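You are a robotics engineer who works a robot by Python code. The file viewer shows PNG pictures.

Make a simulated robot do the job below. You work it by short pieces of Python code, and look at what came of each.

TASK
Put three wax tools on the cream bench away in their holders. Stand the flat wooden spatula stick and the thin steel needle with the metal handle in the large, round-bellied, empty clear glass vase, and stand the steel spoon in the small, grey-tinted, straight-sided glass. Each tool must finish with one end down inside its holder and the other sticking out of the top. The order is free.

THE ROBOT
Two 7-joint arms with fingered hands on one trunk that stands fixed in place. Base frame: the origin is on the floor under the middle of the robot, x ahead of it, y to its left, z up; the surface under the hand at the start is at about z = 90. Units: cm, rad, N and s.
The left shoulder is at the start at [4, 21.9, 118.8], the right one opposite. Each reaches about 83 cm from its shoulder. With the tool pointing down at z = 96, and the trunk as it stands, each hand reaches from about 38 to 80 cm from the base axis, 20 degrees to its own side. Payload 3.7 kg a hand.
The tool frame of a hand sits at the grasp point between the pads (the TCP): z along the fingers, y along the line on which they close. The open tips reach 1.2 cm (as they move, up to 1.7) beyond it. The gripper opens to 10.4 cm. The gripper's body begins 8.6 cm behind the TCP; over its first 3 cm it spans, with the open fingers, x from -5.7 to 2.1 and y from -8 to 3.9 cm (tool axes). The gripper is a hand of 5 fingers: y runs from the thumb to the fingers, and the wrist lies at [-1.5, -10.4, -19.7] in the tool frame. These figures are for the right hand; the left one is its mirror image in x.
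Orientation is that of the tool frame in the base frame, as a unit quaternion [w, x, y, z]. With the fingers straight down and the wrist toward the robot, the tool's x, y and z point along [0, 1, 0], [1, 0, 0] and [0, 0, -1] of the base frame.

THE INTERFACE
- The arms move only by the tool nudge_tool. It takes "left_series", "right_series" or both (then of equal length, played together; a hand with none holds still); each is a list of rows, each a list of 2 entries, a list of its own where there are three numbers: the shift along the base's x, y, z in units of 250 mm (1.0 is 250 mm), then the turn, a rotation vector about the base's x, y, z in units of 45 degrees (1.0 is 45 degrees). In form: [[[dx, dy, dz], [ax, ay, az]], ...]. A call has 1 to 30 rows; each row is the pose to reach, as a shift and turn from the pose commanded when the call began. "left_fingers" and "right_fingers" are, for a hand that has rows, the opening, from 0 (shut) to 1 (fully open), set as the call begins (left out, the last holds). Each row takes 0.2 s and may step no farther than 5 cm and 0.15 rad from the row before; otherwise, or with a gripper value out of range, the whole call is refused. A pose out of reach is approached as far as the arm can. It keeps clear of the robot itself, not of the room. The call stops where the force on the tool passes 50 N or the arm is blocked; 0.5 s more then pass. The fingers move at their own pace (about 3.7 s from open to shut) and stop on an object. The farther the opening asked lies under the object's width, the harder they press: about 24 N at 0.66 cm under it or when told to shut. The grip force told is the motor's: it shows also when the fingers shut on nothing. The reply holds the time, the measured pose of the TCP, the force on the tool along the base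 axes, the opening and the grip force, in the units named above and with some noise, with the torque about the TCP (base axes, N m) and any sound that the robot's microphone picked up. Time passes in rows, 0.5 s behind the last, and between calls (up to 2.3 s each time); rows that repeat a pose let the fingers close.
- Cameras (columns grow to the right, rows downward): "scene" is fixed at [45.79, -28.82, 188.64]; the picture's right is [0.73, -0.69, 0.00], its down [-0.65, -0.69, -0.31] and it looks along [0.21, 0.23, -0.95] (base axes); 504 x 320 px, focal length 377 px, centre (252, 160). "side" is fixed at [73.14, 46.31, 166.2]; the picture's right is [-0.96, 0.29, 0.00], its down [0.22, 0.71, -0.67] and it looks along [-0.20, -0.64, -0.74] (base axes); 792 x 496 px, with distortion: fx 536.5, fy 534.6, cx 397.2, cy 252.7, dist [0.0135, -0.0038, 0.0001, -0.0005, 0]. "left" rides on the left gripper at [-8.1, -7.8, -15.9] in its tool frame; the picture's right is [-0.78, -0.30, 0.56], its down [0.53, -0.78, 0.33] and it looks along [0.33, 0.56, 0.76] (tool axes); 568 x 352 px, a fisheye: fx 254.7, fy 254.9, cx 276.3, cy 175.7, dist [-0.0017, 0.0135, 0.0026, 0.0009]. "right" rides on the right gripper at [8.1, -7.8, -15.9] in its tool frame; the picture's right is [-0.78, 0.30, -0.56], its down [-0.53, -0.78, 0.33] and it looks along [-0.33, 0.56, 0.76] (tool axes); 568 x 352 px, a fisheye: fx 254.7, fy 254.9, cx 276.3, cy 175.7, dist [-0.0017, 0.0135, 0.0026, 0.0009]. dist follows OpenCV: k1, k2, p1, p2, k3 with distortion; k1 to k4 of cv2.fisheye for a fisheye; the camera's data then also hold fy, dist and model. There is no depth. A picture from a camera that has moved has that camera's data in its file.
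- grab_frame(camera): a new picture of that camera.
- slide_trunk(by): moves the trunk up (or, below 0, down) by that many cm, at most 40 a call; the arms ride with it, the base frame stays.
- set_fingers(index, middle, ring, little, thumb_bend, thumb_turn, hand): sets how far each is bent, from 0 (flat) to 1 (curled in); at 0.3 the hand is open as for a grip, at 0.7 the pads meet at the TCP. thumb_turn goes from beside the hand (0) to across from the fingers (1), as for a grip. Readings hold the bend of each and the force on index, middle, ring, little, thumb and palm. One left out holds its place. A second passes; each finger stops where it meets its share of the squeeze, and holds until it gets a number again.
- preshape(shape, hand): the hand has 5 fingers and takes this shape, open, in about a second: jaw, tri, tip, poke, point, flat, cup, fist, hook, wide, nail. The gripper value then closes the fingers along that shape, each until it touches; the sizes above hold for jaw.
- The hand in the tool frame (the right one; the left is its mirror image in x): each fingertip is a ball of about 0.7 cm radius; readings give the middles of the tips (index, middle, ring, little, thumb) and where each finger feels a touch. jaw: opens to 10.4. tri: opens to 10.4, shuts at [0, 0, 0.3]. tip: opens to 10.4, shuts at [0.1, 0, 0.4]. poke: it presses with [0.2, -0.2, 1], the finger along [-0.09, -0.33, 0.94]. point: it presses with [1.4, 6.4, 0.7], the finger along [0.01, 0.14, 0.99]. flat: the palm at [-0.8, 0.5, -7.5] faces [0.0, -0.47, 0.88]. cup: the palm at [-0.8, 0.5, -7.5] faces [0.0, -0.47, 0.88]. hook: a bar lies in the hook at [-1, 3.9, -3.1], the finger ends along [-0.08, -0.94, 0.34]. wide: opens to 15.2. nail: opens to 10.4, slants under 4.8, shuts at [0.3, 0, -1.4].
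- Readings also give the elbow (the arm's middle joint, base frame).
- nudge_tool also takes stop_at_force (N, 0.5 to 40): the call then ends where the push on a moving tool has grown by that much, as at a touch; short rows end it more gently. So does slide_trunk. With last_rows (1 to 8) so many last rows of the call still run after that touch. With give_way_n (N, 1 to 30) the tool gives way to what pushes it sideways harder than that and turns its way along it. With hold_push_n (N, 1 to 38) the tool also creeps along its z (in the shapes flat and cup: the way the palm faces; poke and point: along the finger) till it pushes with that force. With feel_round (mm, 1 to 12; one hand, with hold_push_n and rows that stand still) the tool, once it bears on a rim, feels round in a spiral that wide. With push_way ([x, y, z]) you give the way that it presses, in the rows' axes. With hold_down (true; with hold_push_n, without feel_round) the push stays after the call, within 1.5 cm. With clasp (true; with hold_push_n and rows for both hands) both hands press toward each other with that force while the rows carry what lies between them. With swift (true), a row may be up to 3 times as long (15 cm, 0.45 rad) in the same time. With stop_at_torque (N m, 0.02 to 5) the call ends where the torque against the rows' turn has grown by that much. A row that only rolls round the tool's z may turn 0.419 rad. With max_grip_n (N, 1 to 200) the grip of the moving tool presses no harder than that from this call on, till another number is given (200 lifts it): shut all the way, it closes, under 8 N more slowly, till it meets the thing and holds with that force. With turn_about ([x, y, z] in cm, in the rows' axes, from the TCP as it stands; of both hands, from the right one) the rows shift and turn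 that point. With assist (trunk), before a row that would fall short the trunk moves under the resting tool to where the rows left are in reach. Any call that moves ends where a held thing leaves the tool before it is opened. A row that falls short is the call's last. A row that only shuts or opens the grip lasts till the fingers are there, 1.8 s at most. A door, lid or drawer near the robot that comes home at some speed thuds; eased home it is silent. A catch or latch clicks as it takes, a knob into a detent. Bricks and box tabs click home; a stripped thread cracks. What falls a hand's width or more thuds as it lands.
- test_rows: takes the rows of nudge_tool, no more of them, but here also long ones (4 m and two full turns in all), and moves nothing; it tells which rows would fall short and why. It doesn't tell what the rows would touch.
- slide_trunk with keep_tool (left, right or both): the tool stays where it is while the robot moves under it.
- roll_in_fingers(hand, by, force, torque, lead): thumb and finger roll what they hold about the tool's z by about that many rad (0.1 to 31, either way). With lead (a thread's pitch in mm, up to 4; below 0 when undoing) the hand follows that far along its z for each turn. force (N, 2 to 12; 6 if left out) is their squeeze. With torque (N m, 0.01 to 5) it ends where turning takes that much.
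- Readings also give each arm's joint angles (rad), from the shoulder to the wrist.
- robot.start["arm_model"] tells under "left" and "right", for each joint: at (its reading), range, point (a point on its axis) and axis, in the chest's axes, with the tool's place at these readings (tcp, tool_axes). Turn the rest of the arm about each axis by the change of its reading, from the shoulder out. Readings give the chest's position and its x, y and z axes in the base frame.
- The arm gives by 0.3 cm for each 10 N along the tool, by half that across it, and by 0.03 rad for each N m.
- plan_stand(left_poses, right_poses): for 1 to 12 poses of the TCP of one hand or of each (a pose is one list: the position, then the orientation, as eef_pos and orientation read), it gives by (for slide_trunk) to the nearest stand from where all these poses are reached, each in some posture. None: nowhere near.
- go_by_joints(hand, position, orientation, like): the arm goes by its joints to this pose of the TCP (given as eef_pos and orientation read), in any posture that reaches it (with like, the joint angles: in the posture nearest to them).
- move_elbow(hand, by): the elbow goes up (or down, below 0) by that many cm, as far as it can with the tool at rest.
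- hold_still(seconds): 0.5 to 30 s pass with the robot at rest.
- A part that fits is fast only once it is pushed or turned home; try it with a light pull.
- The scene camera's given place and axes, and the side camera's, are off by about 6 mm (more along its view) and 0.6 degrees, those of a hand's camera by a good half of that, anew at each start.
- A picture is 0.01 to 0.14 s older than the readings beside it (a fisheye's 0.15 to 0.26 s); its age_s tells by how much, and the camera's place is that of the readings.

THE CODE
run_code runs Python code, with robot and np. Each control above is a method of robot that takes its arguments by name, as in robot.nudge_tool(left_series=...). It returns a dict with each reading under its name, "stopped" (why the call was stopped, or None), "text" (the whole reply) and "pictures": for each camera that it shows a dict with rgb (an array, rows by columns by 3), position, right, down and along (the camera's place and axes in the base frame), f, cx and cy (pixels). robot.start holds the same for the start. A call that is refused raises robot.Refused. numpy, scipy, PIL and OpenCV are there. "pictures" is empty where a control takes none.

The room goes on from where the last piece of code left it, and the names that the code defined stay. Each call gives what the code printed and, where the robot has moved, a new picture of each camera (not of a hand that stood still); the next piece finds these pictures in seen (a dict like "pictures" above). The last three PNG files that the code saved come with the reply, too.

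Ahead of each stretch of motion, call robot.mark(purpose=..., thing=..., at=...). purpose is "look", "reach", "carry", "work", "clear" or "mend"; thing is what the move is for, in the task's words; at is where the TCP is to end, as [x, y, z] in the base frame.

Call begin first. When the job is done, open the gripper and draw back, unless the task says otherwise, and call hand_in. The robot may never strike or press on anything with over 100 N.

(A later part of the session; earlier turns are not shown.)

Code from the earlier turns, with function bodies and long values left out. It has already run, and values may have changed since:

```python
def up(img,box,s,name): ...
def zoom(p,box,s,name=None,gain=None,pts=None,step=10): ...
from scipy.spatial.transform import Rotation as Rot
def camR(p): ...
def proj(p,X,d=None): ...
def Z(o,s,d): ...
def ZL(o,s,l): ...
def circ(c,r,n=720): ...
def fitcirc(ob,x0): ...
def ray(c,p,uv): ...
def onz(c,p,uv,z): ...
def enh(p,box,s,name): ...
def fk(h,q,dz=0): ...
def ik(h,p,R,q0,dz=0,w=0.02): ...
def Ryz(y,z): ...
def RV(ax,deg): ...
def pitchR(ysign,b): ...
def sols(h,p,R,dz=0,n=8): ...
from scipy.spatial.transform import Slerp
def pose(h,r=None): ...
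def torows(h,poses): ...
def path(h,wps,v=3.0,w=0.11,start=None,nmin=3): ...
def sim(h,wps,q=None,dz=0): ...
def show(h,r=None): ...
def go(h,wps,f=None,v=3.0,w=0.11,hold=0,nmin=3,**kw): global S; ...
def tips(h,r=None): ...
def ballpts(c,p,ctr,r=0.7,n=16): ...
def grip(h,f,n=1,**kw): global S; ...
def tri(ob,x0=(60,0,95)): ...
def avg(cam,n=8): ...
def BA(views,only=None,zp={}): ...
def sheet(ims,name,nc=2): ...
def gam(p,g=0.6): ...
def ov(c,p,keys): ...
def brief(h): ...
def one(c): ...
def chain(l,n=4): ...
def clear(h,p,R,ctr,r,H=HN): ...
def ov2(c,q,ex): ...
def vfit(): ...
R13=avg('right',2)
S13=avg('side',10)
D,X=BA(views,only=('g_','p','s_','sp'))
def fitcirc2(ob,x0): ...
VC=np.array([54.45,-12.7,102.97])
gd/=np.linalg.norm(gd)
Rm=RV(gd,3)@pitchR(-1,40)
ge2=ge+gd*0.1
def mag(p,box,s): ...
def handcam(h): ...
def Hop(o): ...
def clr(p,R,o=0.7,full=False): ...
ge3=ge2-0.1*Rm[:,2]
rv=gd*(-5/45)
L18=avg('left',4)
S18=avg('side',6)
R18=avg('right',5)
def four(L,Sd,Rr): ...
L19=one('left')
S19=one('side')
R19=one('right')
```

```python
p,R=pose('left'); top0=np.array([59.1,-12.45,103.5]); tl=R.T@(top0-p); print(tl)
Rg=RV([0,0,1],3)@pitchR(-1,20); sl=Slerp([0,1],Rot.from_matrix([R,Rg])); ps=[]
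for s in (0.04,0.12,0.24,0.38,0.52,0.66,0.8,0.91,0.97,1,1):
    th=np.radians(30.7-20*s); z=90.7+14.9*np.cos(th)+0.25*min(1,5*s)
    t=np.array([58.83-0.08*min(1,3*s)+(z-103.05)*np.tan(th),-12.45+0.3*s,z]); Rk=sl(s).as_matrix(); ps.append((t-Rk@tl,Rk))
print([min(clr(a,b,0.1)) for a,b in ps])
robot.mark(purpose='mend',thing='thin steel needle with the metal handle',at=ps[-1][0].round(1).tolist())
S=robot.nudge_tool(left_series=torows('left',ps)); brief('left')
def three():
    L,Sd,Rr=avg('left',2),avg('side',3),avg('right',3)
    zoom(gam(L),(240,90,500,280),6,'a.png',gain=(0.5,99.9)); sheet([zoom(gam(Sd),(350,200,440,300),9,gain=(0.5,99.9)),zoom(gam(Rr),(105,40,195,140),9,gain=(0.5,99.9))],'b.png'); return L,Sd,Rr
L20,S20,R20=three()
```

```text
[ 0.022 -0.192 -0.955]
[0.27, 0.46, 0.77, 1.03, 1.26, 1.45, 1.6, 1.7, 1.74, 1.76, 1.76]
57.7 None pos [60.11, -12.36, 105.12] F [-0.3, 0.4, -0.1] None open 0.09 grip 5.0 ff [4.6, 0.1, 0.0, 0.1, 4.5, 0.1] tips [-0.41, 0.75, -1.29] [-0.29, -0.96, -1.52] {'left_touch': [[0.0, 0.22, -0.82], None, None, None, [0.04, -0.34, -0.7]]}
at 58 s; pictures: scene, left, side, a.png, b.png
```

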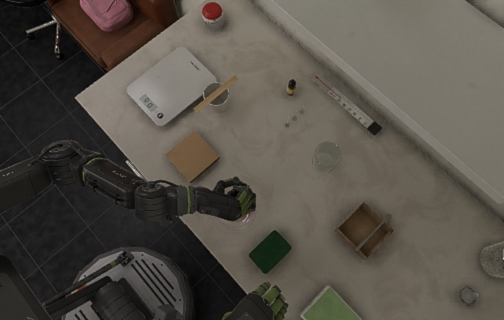

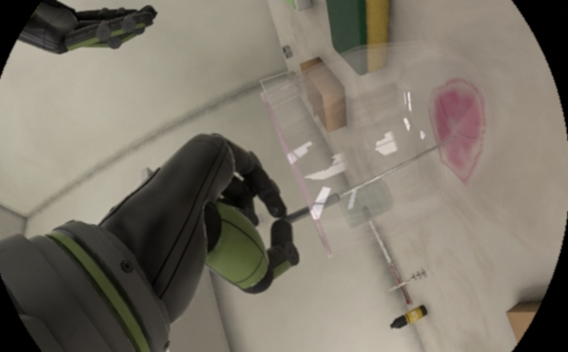

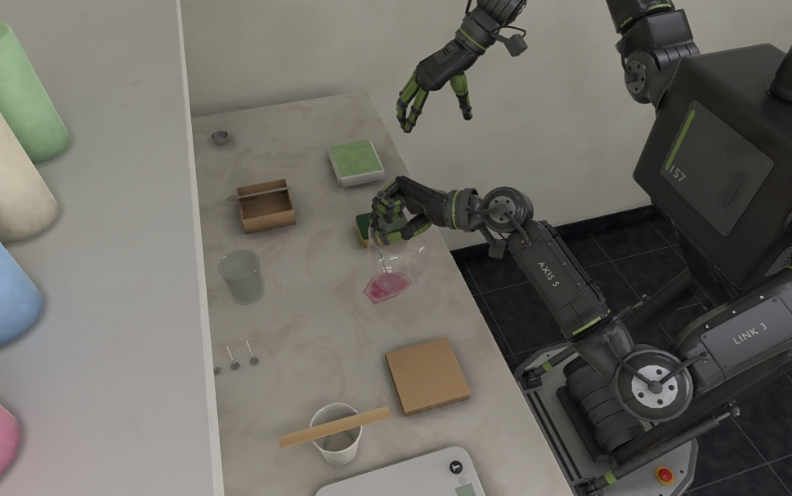

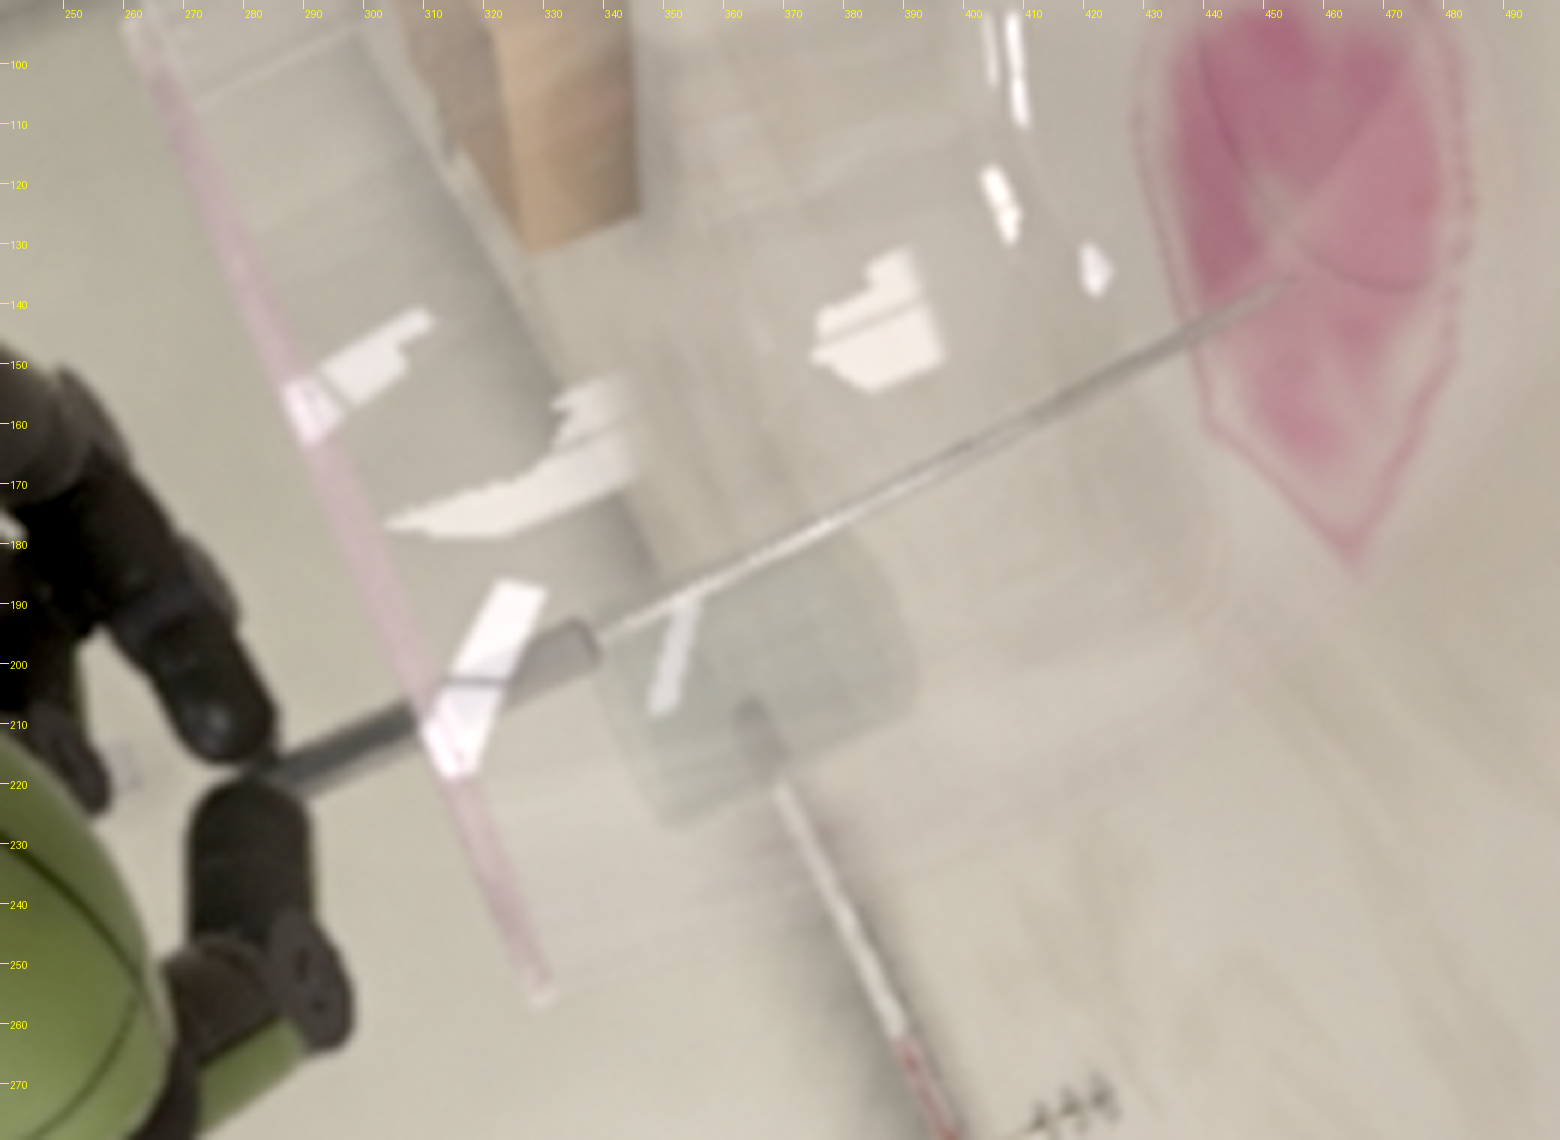

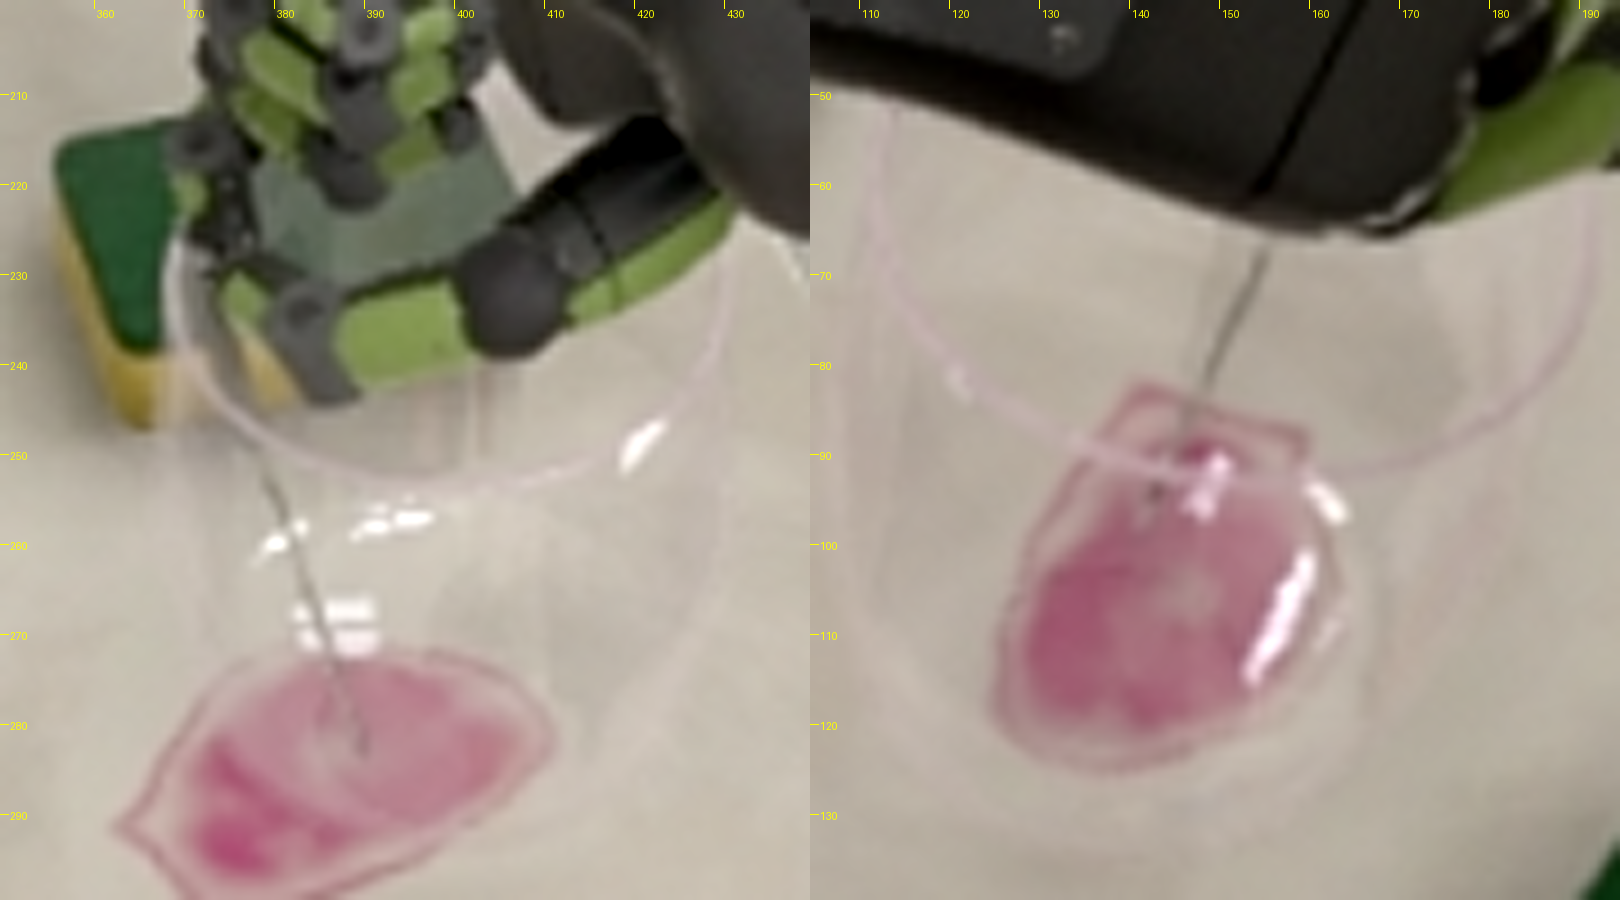

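```python
p,R=pose('left')
f1,e=tri([('left',L20,ZL((240,90),6,[(1300,276)])[0]),('side',S20,ZL((350,200),9,[(367,764)])[0]),('right',R20,ZL((105,40),9,[(1141-810,540)])[0])]); print(f1,e)
f2,e=tri([('side',S20,ZL((350,200),9,[(367,764)])[0]),('right',R20,ZL((105,40),9,[(1141-810,540)])[0])]); print(f2,e)
f0,e=tri([('side',S13,ZL((340,170),6,[(456,642)])[0]),('right',R13,ZL((80,0),7,[(325,885)])[0])]); print('earlier foot',f0,e)
t1=p+R@tl; print(t1,np.linalg.norm(t1-f1))
for nm,q in(('foot',f1),('top',t1)): v=q[:2]-VC[:2]; print(nm,np.linalg.norm(v),np.degrees(np.arctan2(v[1],v[0])))
d=t1-f1; print('lean az',np.degrees(np.arctan2(d[1],d[0])),'tilt',np.degrees(np.arctan2(np.hypot(*d[:2]),d[2])),'r at rim',np.linalg.norm((f1+d*(103.05-f1[2])/d[2])[:2]-VC[:2]))
```

```text
[ 56.545 -11.576  90.803] 1.3
[ 56.591 -11.526  91.035] 0.5
earlier foot [ 51.472 -12.393  90.393] 0.2
[ 59.211 -12.21  105.464] 14.914731019364616
foot 2.3773716928697373 28.210629743760126
top 4.7860868181315634 5.880572454637593
lean az -13.366342263376874 tilt 10.586570818515762 r at rim 4.362639204714062
at 58 s; pictures: none, as the robot has not moved
```

```python
rows=[]
for s,dz in ((0.25,0),(0.6,0),(0.9,0),(1,-0.1),(1,-0.2),(1,-0.2)):
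    rows.append([[0.04/25*s,0.03/25*s,dz/25],[-3.5/45*s,0,0]])
S=robot.nudge_tool(left_series=rows,turn_about=(R@tl).tolist()); brief('left')
L21,S21,R21=three()
```

```text
59.0 None pos [60.03, -12.24, 104.97] F [0.0, 0.4, -0.1] None open 0.09 grip 4.8 ff [4.6, 0.1, 0.1, 0.0, 4.6, 0.1] tips [-0.41, 0.75, -1.29] [-0.29, -0.96, -1.52] {'left_touch': [[0.02, 0.19, -0.78], None, None, None, [-0.04, -0.37, -0.71]]}
at 59 s; pictures: scene, left, side, a.png, b.png
```

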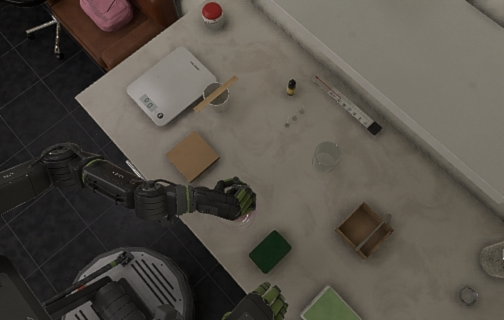

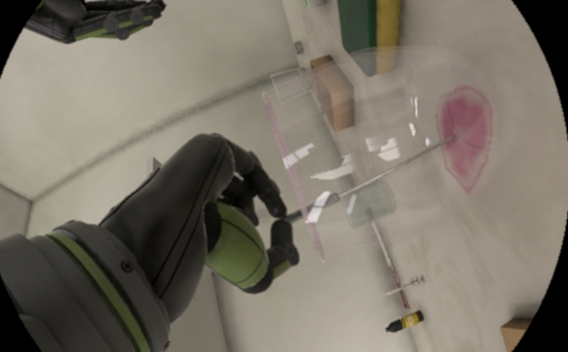

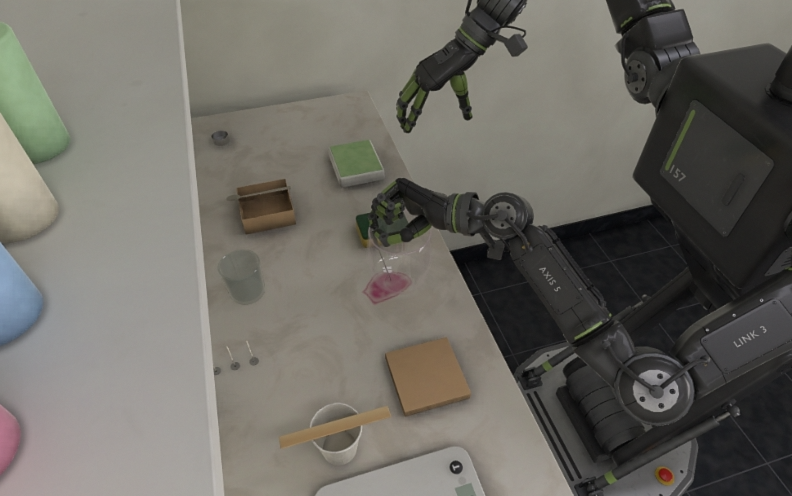

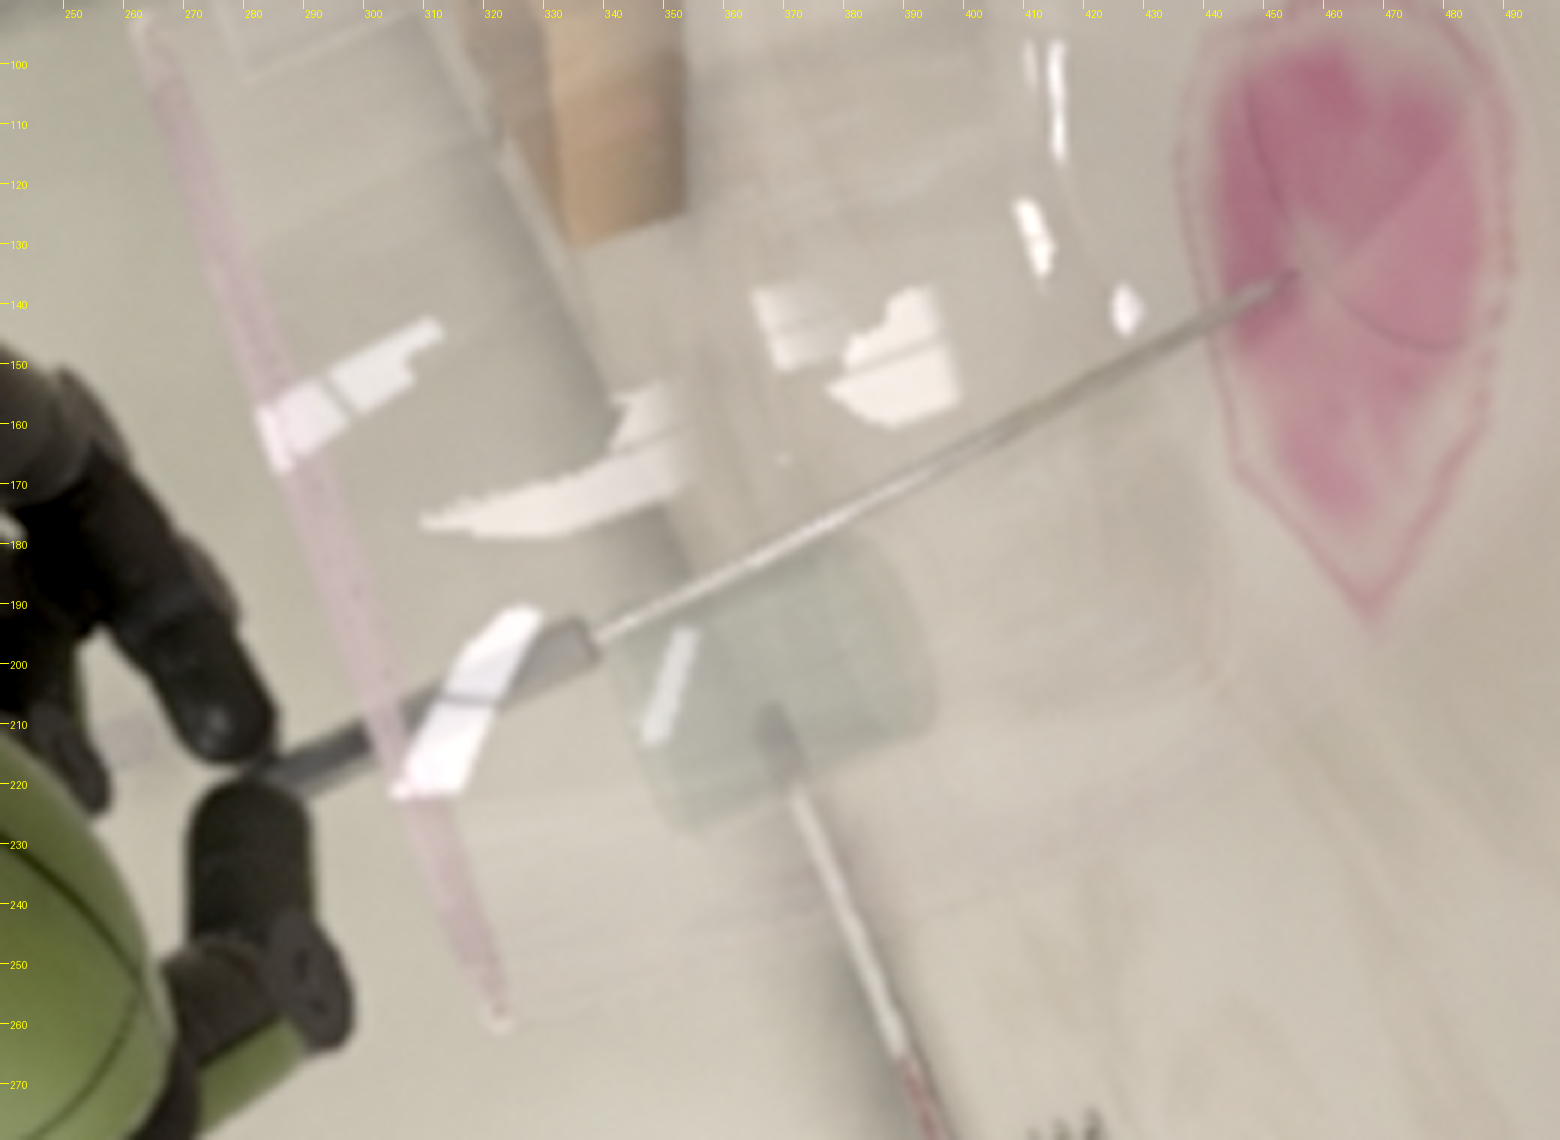

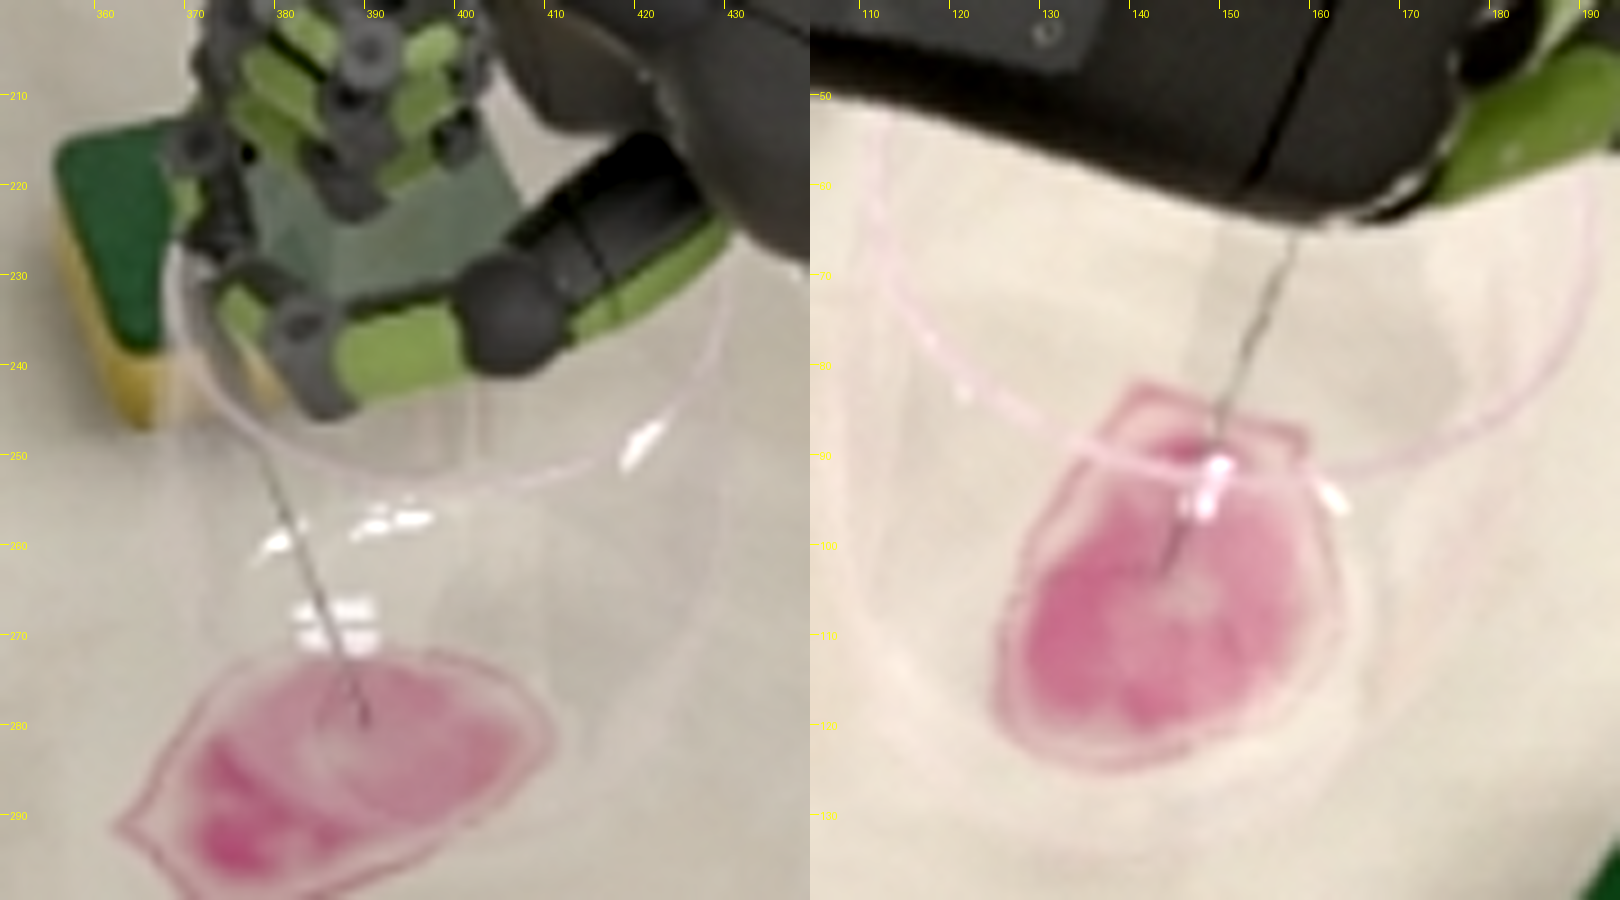

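```python
p,R=pose('left')
f1,e=tri([('left',L21,ZL((240,90),6,[(1302,274)])[0]),('side',S21,ZL((350,200),9,[(369,736)])[0]),('right',R21,ZL((105,40),9,[(1163-810,578)])[0])]); print(f1,e)
t1=p+R@tl; d=t1-f1; print(t1,'lean az',np.degrees(np.arctan2(d[1],d[0])),'tilt',np.degrees(np.arctan2(np.hypot(*d[:2]),d[2])),'r at rim',np.linalg.norm((f1+d*(103.05-f1[2])/d[2])[:2]-VC[:2]))
S=robot.nudge_tool(left_series=[[[0.02/25*k,0,-0.08/25*k],[0,0,0]] for k in (1,2,3)],stop_at_force=1.0); brief('left')
L22,S22,R22=three()
```

```text
[ 56.252 -12.391  90.766] 1.0
[ 59.132 -12.071 105.308] lean az 6.329500906231713 tilt 11.270018752351051 r at rim 4.273994465082736
60.0 None pos [60.02, -12.31, 104.73] F [-1.3, 0.5, -0.6] None open 0.1 grip 5.1 ff [4.7, 0.0, 0.0, 0.0, 4.8, 0.1] tips [-0.41, 0.75, -1.29] [-0.18, -0.87, -1.46] {'left_touch': [[0.03, 0.25, -0.7], None, None, None, [0.2, -0.43, -0.7]]}
at 60 s; pictures: scene, left, side, a.png, b.png
```

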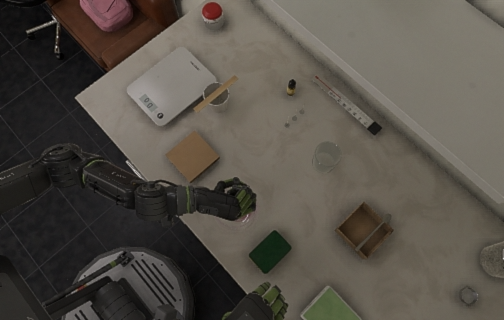

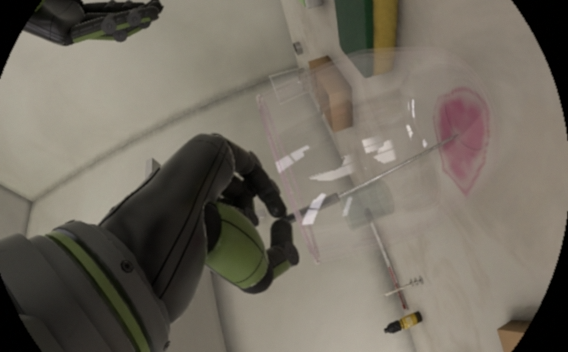

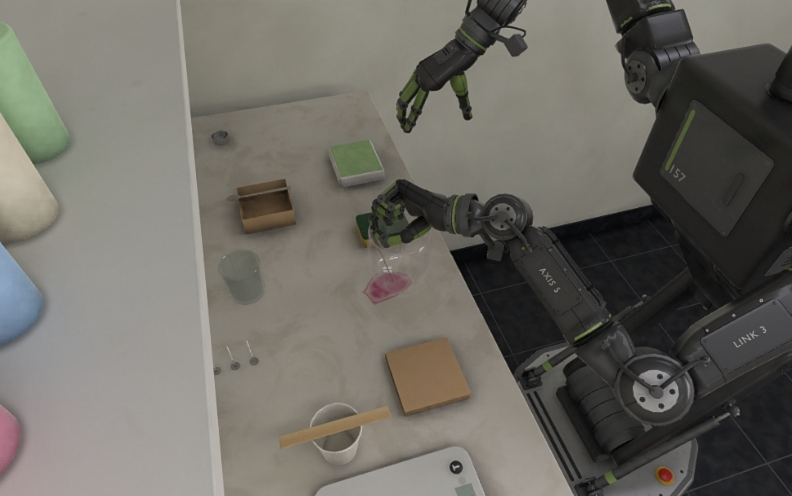

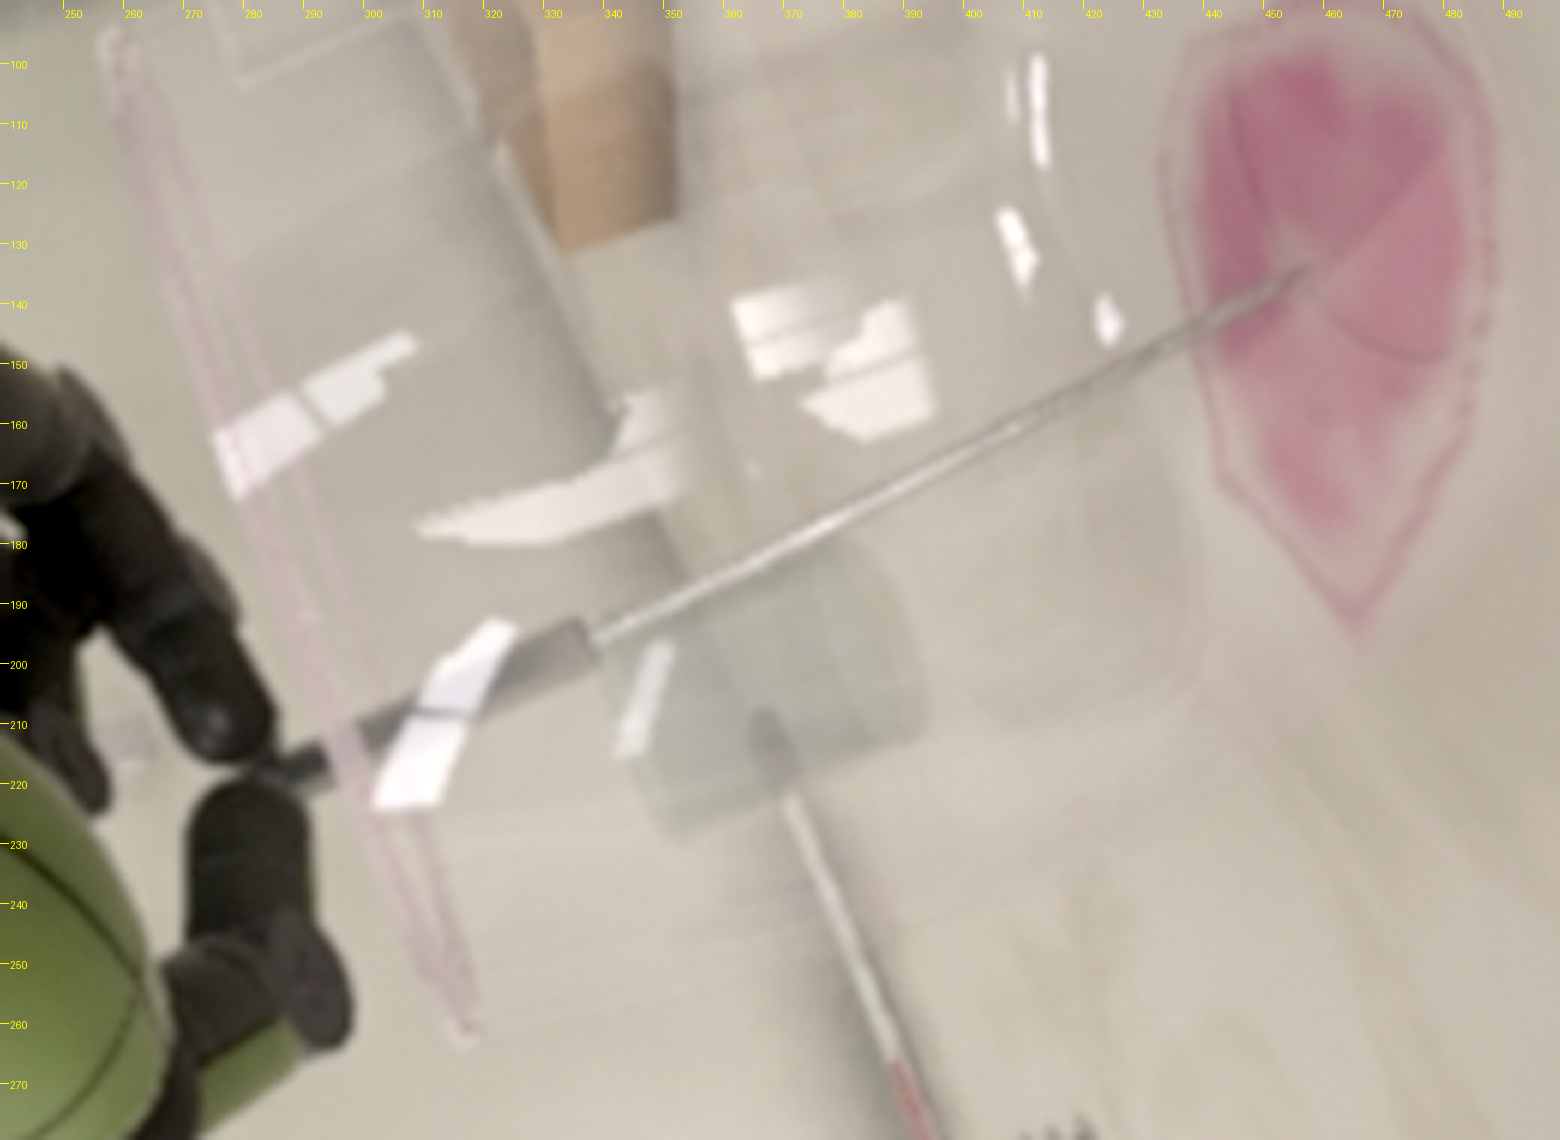

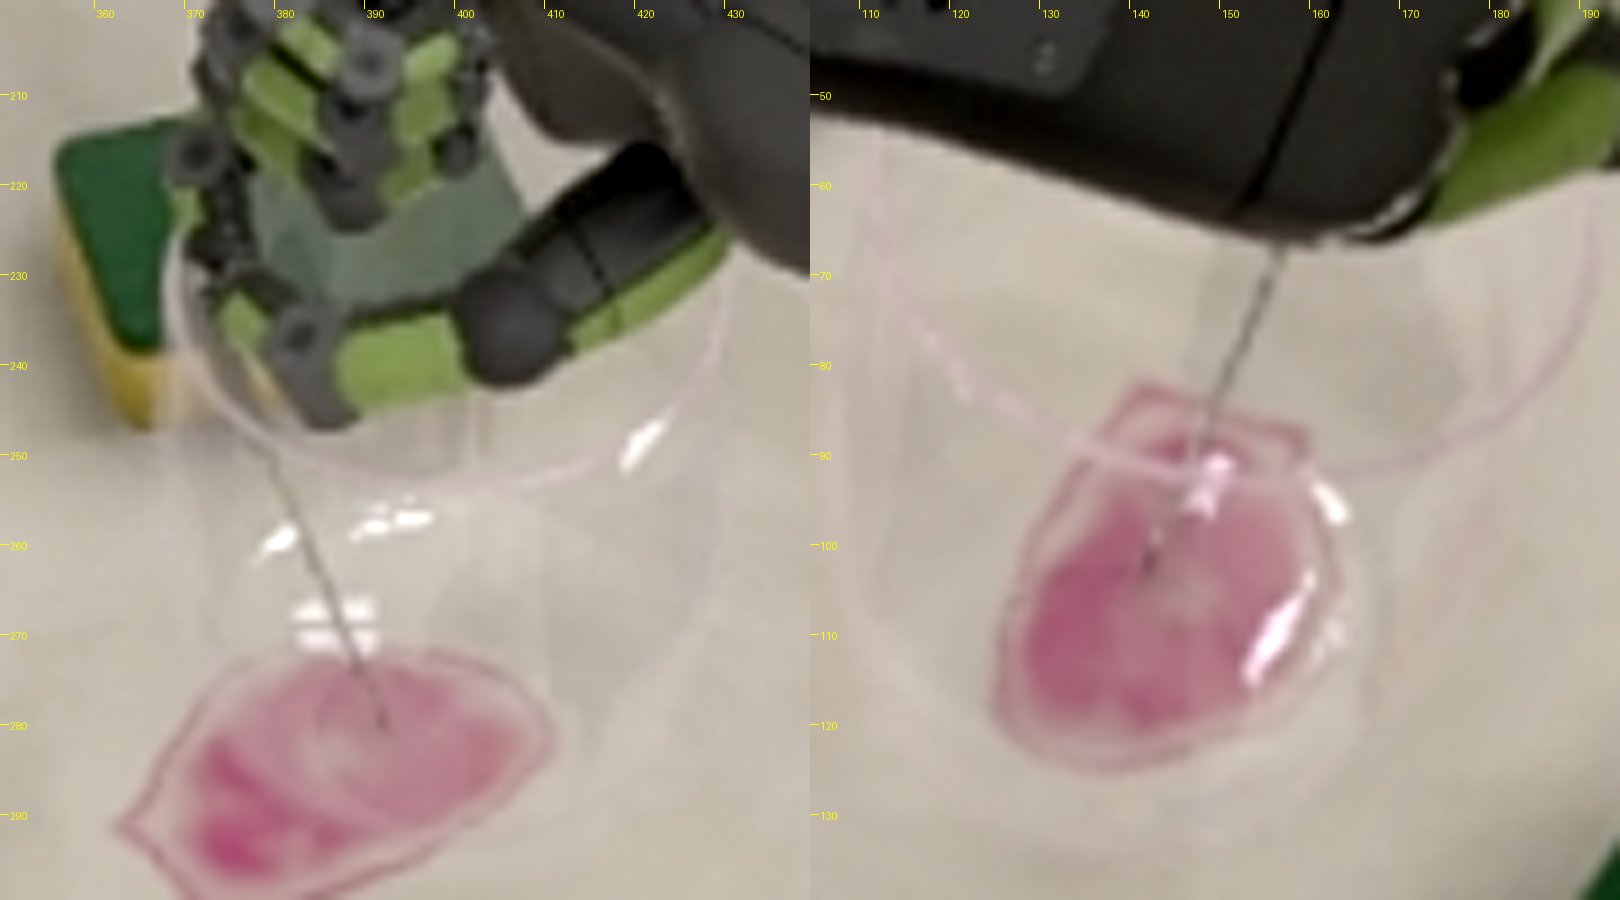

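```python
p,R=pose('left')
S=robot.nudge_tool(left_series=[[[0.04/25*k,0.02/25*k,-0.07/25*k],[0,-0.6/45*k,0]] for k in (1,2,3)],turn_about=(R@tl).tolist(),stop_at_force=1.0); brief('left')
L23,S23,R23=three()
```

```text
61.1 None pos [60.32, -12.22, 104.63] F [-0.9, -0.2, 0.3] None open 0.09 grip 5.1 ff [5.1, 0.0, 0.0, 0.0, 4.5, 0.0] tips [-0.35, 0.79, -1.15] [-0.31, -0.82, -1.62] {'left_touch': [[-0.04, 0.28, -0.72], None, None, None, [0.11, -0.31, -0.88]]}
at 61 s; pictures: scene, side, a.png, b.png
```

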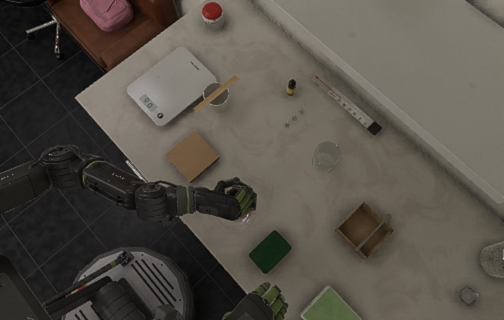

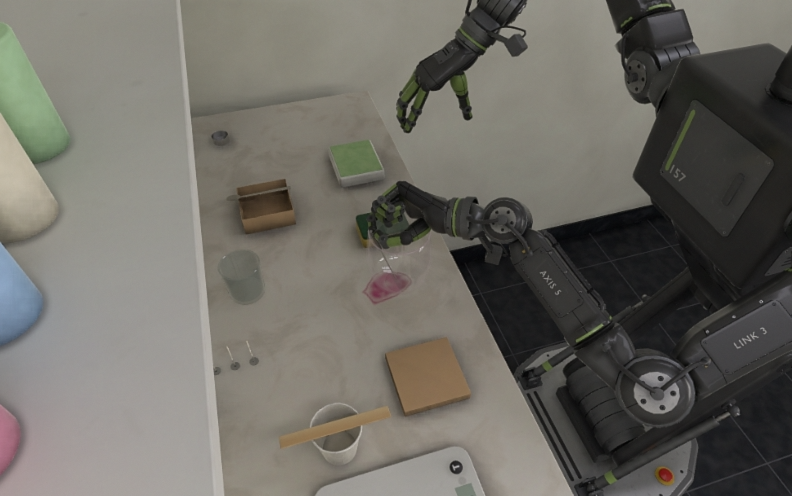

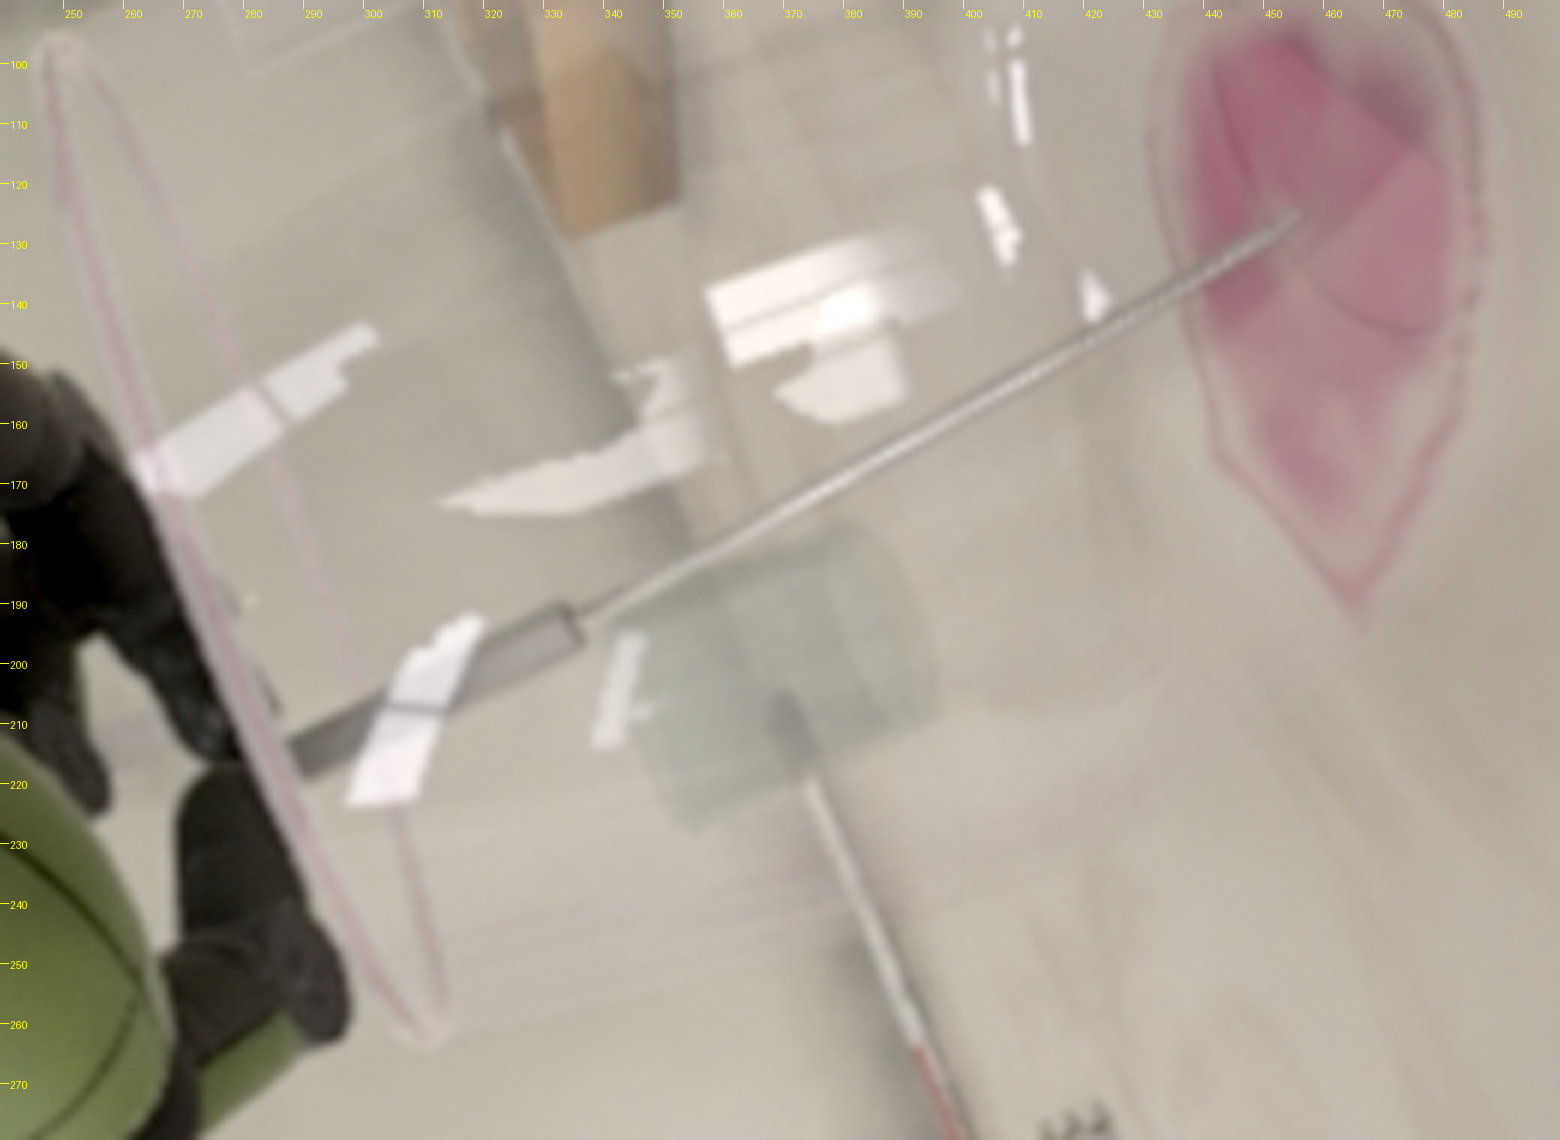

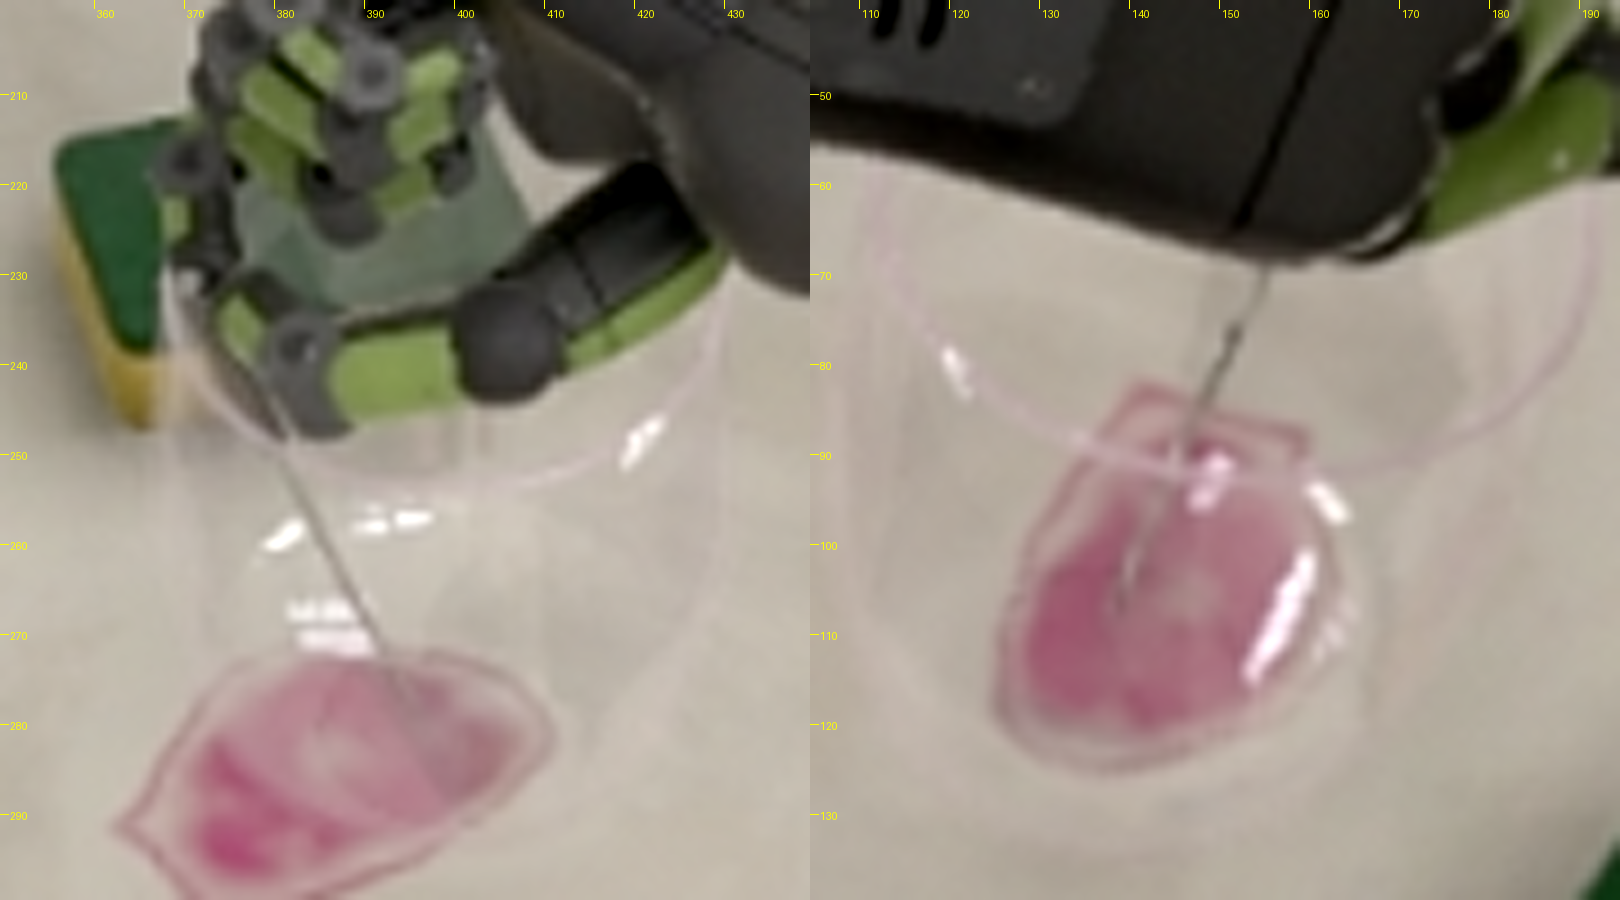

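```python
p,R=pose('left')
def rep(L,a,Sd,b,Rr,c,hs=None):
    f1,e=tri([('left',L,ZL((240,90),6,[a])[0]),('side',Sd,ZL((350,200),9,[b])[0]),('right',Rr,ZL((105,40),9,[(c[0]-810,c[1])])[0])]); print('foot',f1,e)
    f2,e=tri([('side',Sd,ZL((350,200),9,[b])[0]),('right',Rr,ZL((105,40),9,[(c[0]-810,c[1])])[0])]); print(' fixed views only',f2,e)
    return f1
rep(L21,(1302,274),S21,(369,736),R21,(1163,578)); rep(L22,(1312,268),S22,(388,738),R22,(1144,590))
f1=rep(L23,(1313,207),S23,(432,730),R23,(1115,622))
t1=p+R@tl; d=t1-f1; print(t1,'lean az',np.degrees(np.arctan2(d[1],d[0])),'tilt',np.degrees(np.arctan2(np.hypot(*d[:2]),d[2])),'r at rim',np.linalg.norm((f1+d*(103.05-f1[2])/d[2])[:2]-VC[:2]),'pitch',np.degrees(np.arcsin(-R[2,2])))
```

```text
foot [ 56.252 -12.391  90.766] 1.0
 fixed views only [ 56.302 -12.307  90.886] 0.4
foot [ 55.9   -12.211  90.746] 0.5
 fixed views only [ 55.919 -12.184  90.809] 0.3
foot [ 55.052 -12.167  91.042] 1.1
 fixed views only [ 55.031 -12.169  90.782] 0.5
[ 59.411 -12.05  104.937] lean az 1.5371632936498671 tilt 17.421605894186804 r at rim 4.414863195297476 pitch 18.21432045021171
at 61 s; pictures: none, as the robot has not moved
```

```python
p,R=pose('left')
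rows=[[(np.array([-0.38*a,-0.08*a,0.7*a])/25).tolist(),[-0.3/45*s,-6/45*s,0]] for a,s in ((0.3,0.05),(0.6,0.25),(0.85,0.55),(1,0.85),(1,1),(1,1))]
S=robot.nudge_tool(left_series=rows,turn_about=(R@tl).tolist()); brief('left')
L24,S24,R24=three()
```

```text
62.7 None pos [59.85, -12.3, 105.37] F [0.0, -0.1, 0.4] None open 0.0 grip 5.3 ff [4.2, 0.0, 0.0, 0.1, 4.3, 0.0] tips [-0.39, 0.59, -1.43] [-0.3, -1.03, -1.33] {'left_touch': [[-0.04, 0.04, -0.8], None, None, None, [-0.01, -0.51, -0.54]]}
at 63 s; pictures: scene, left, side, a.png, b.png
```

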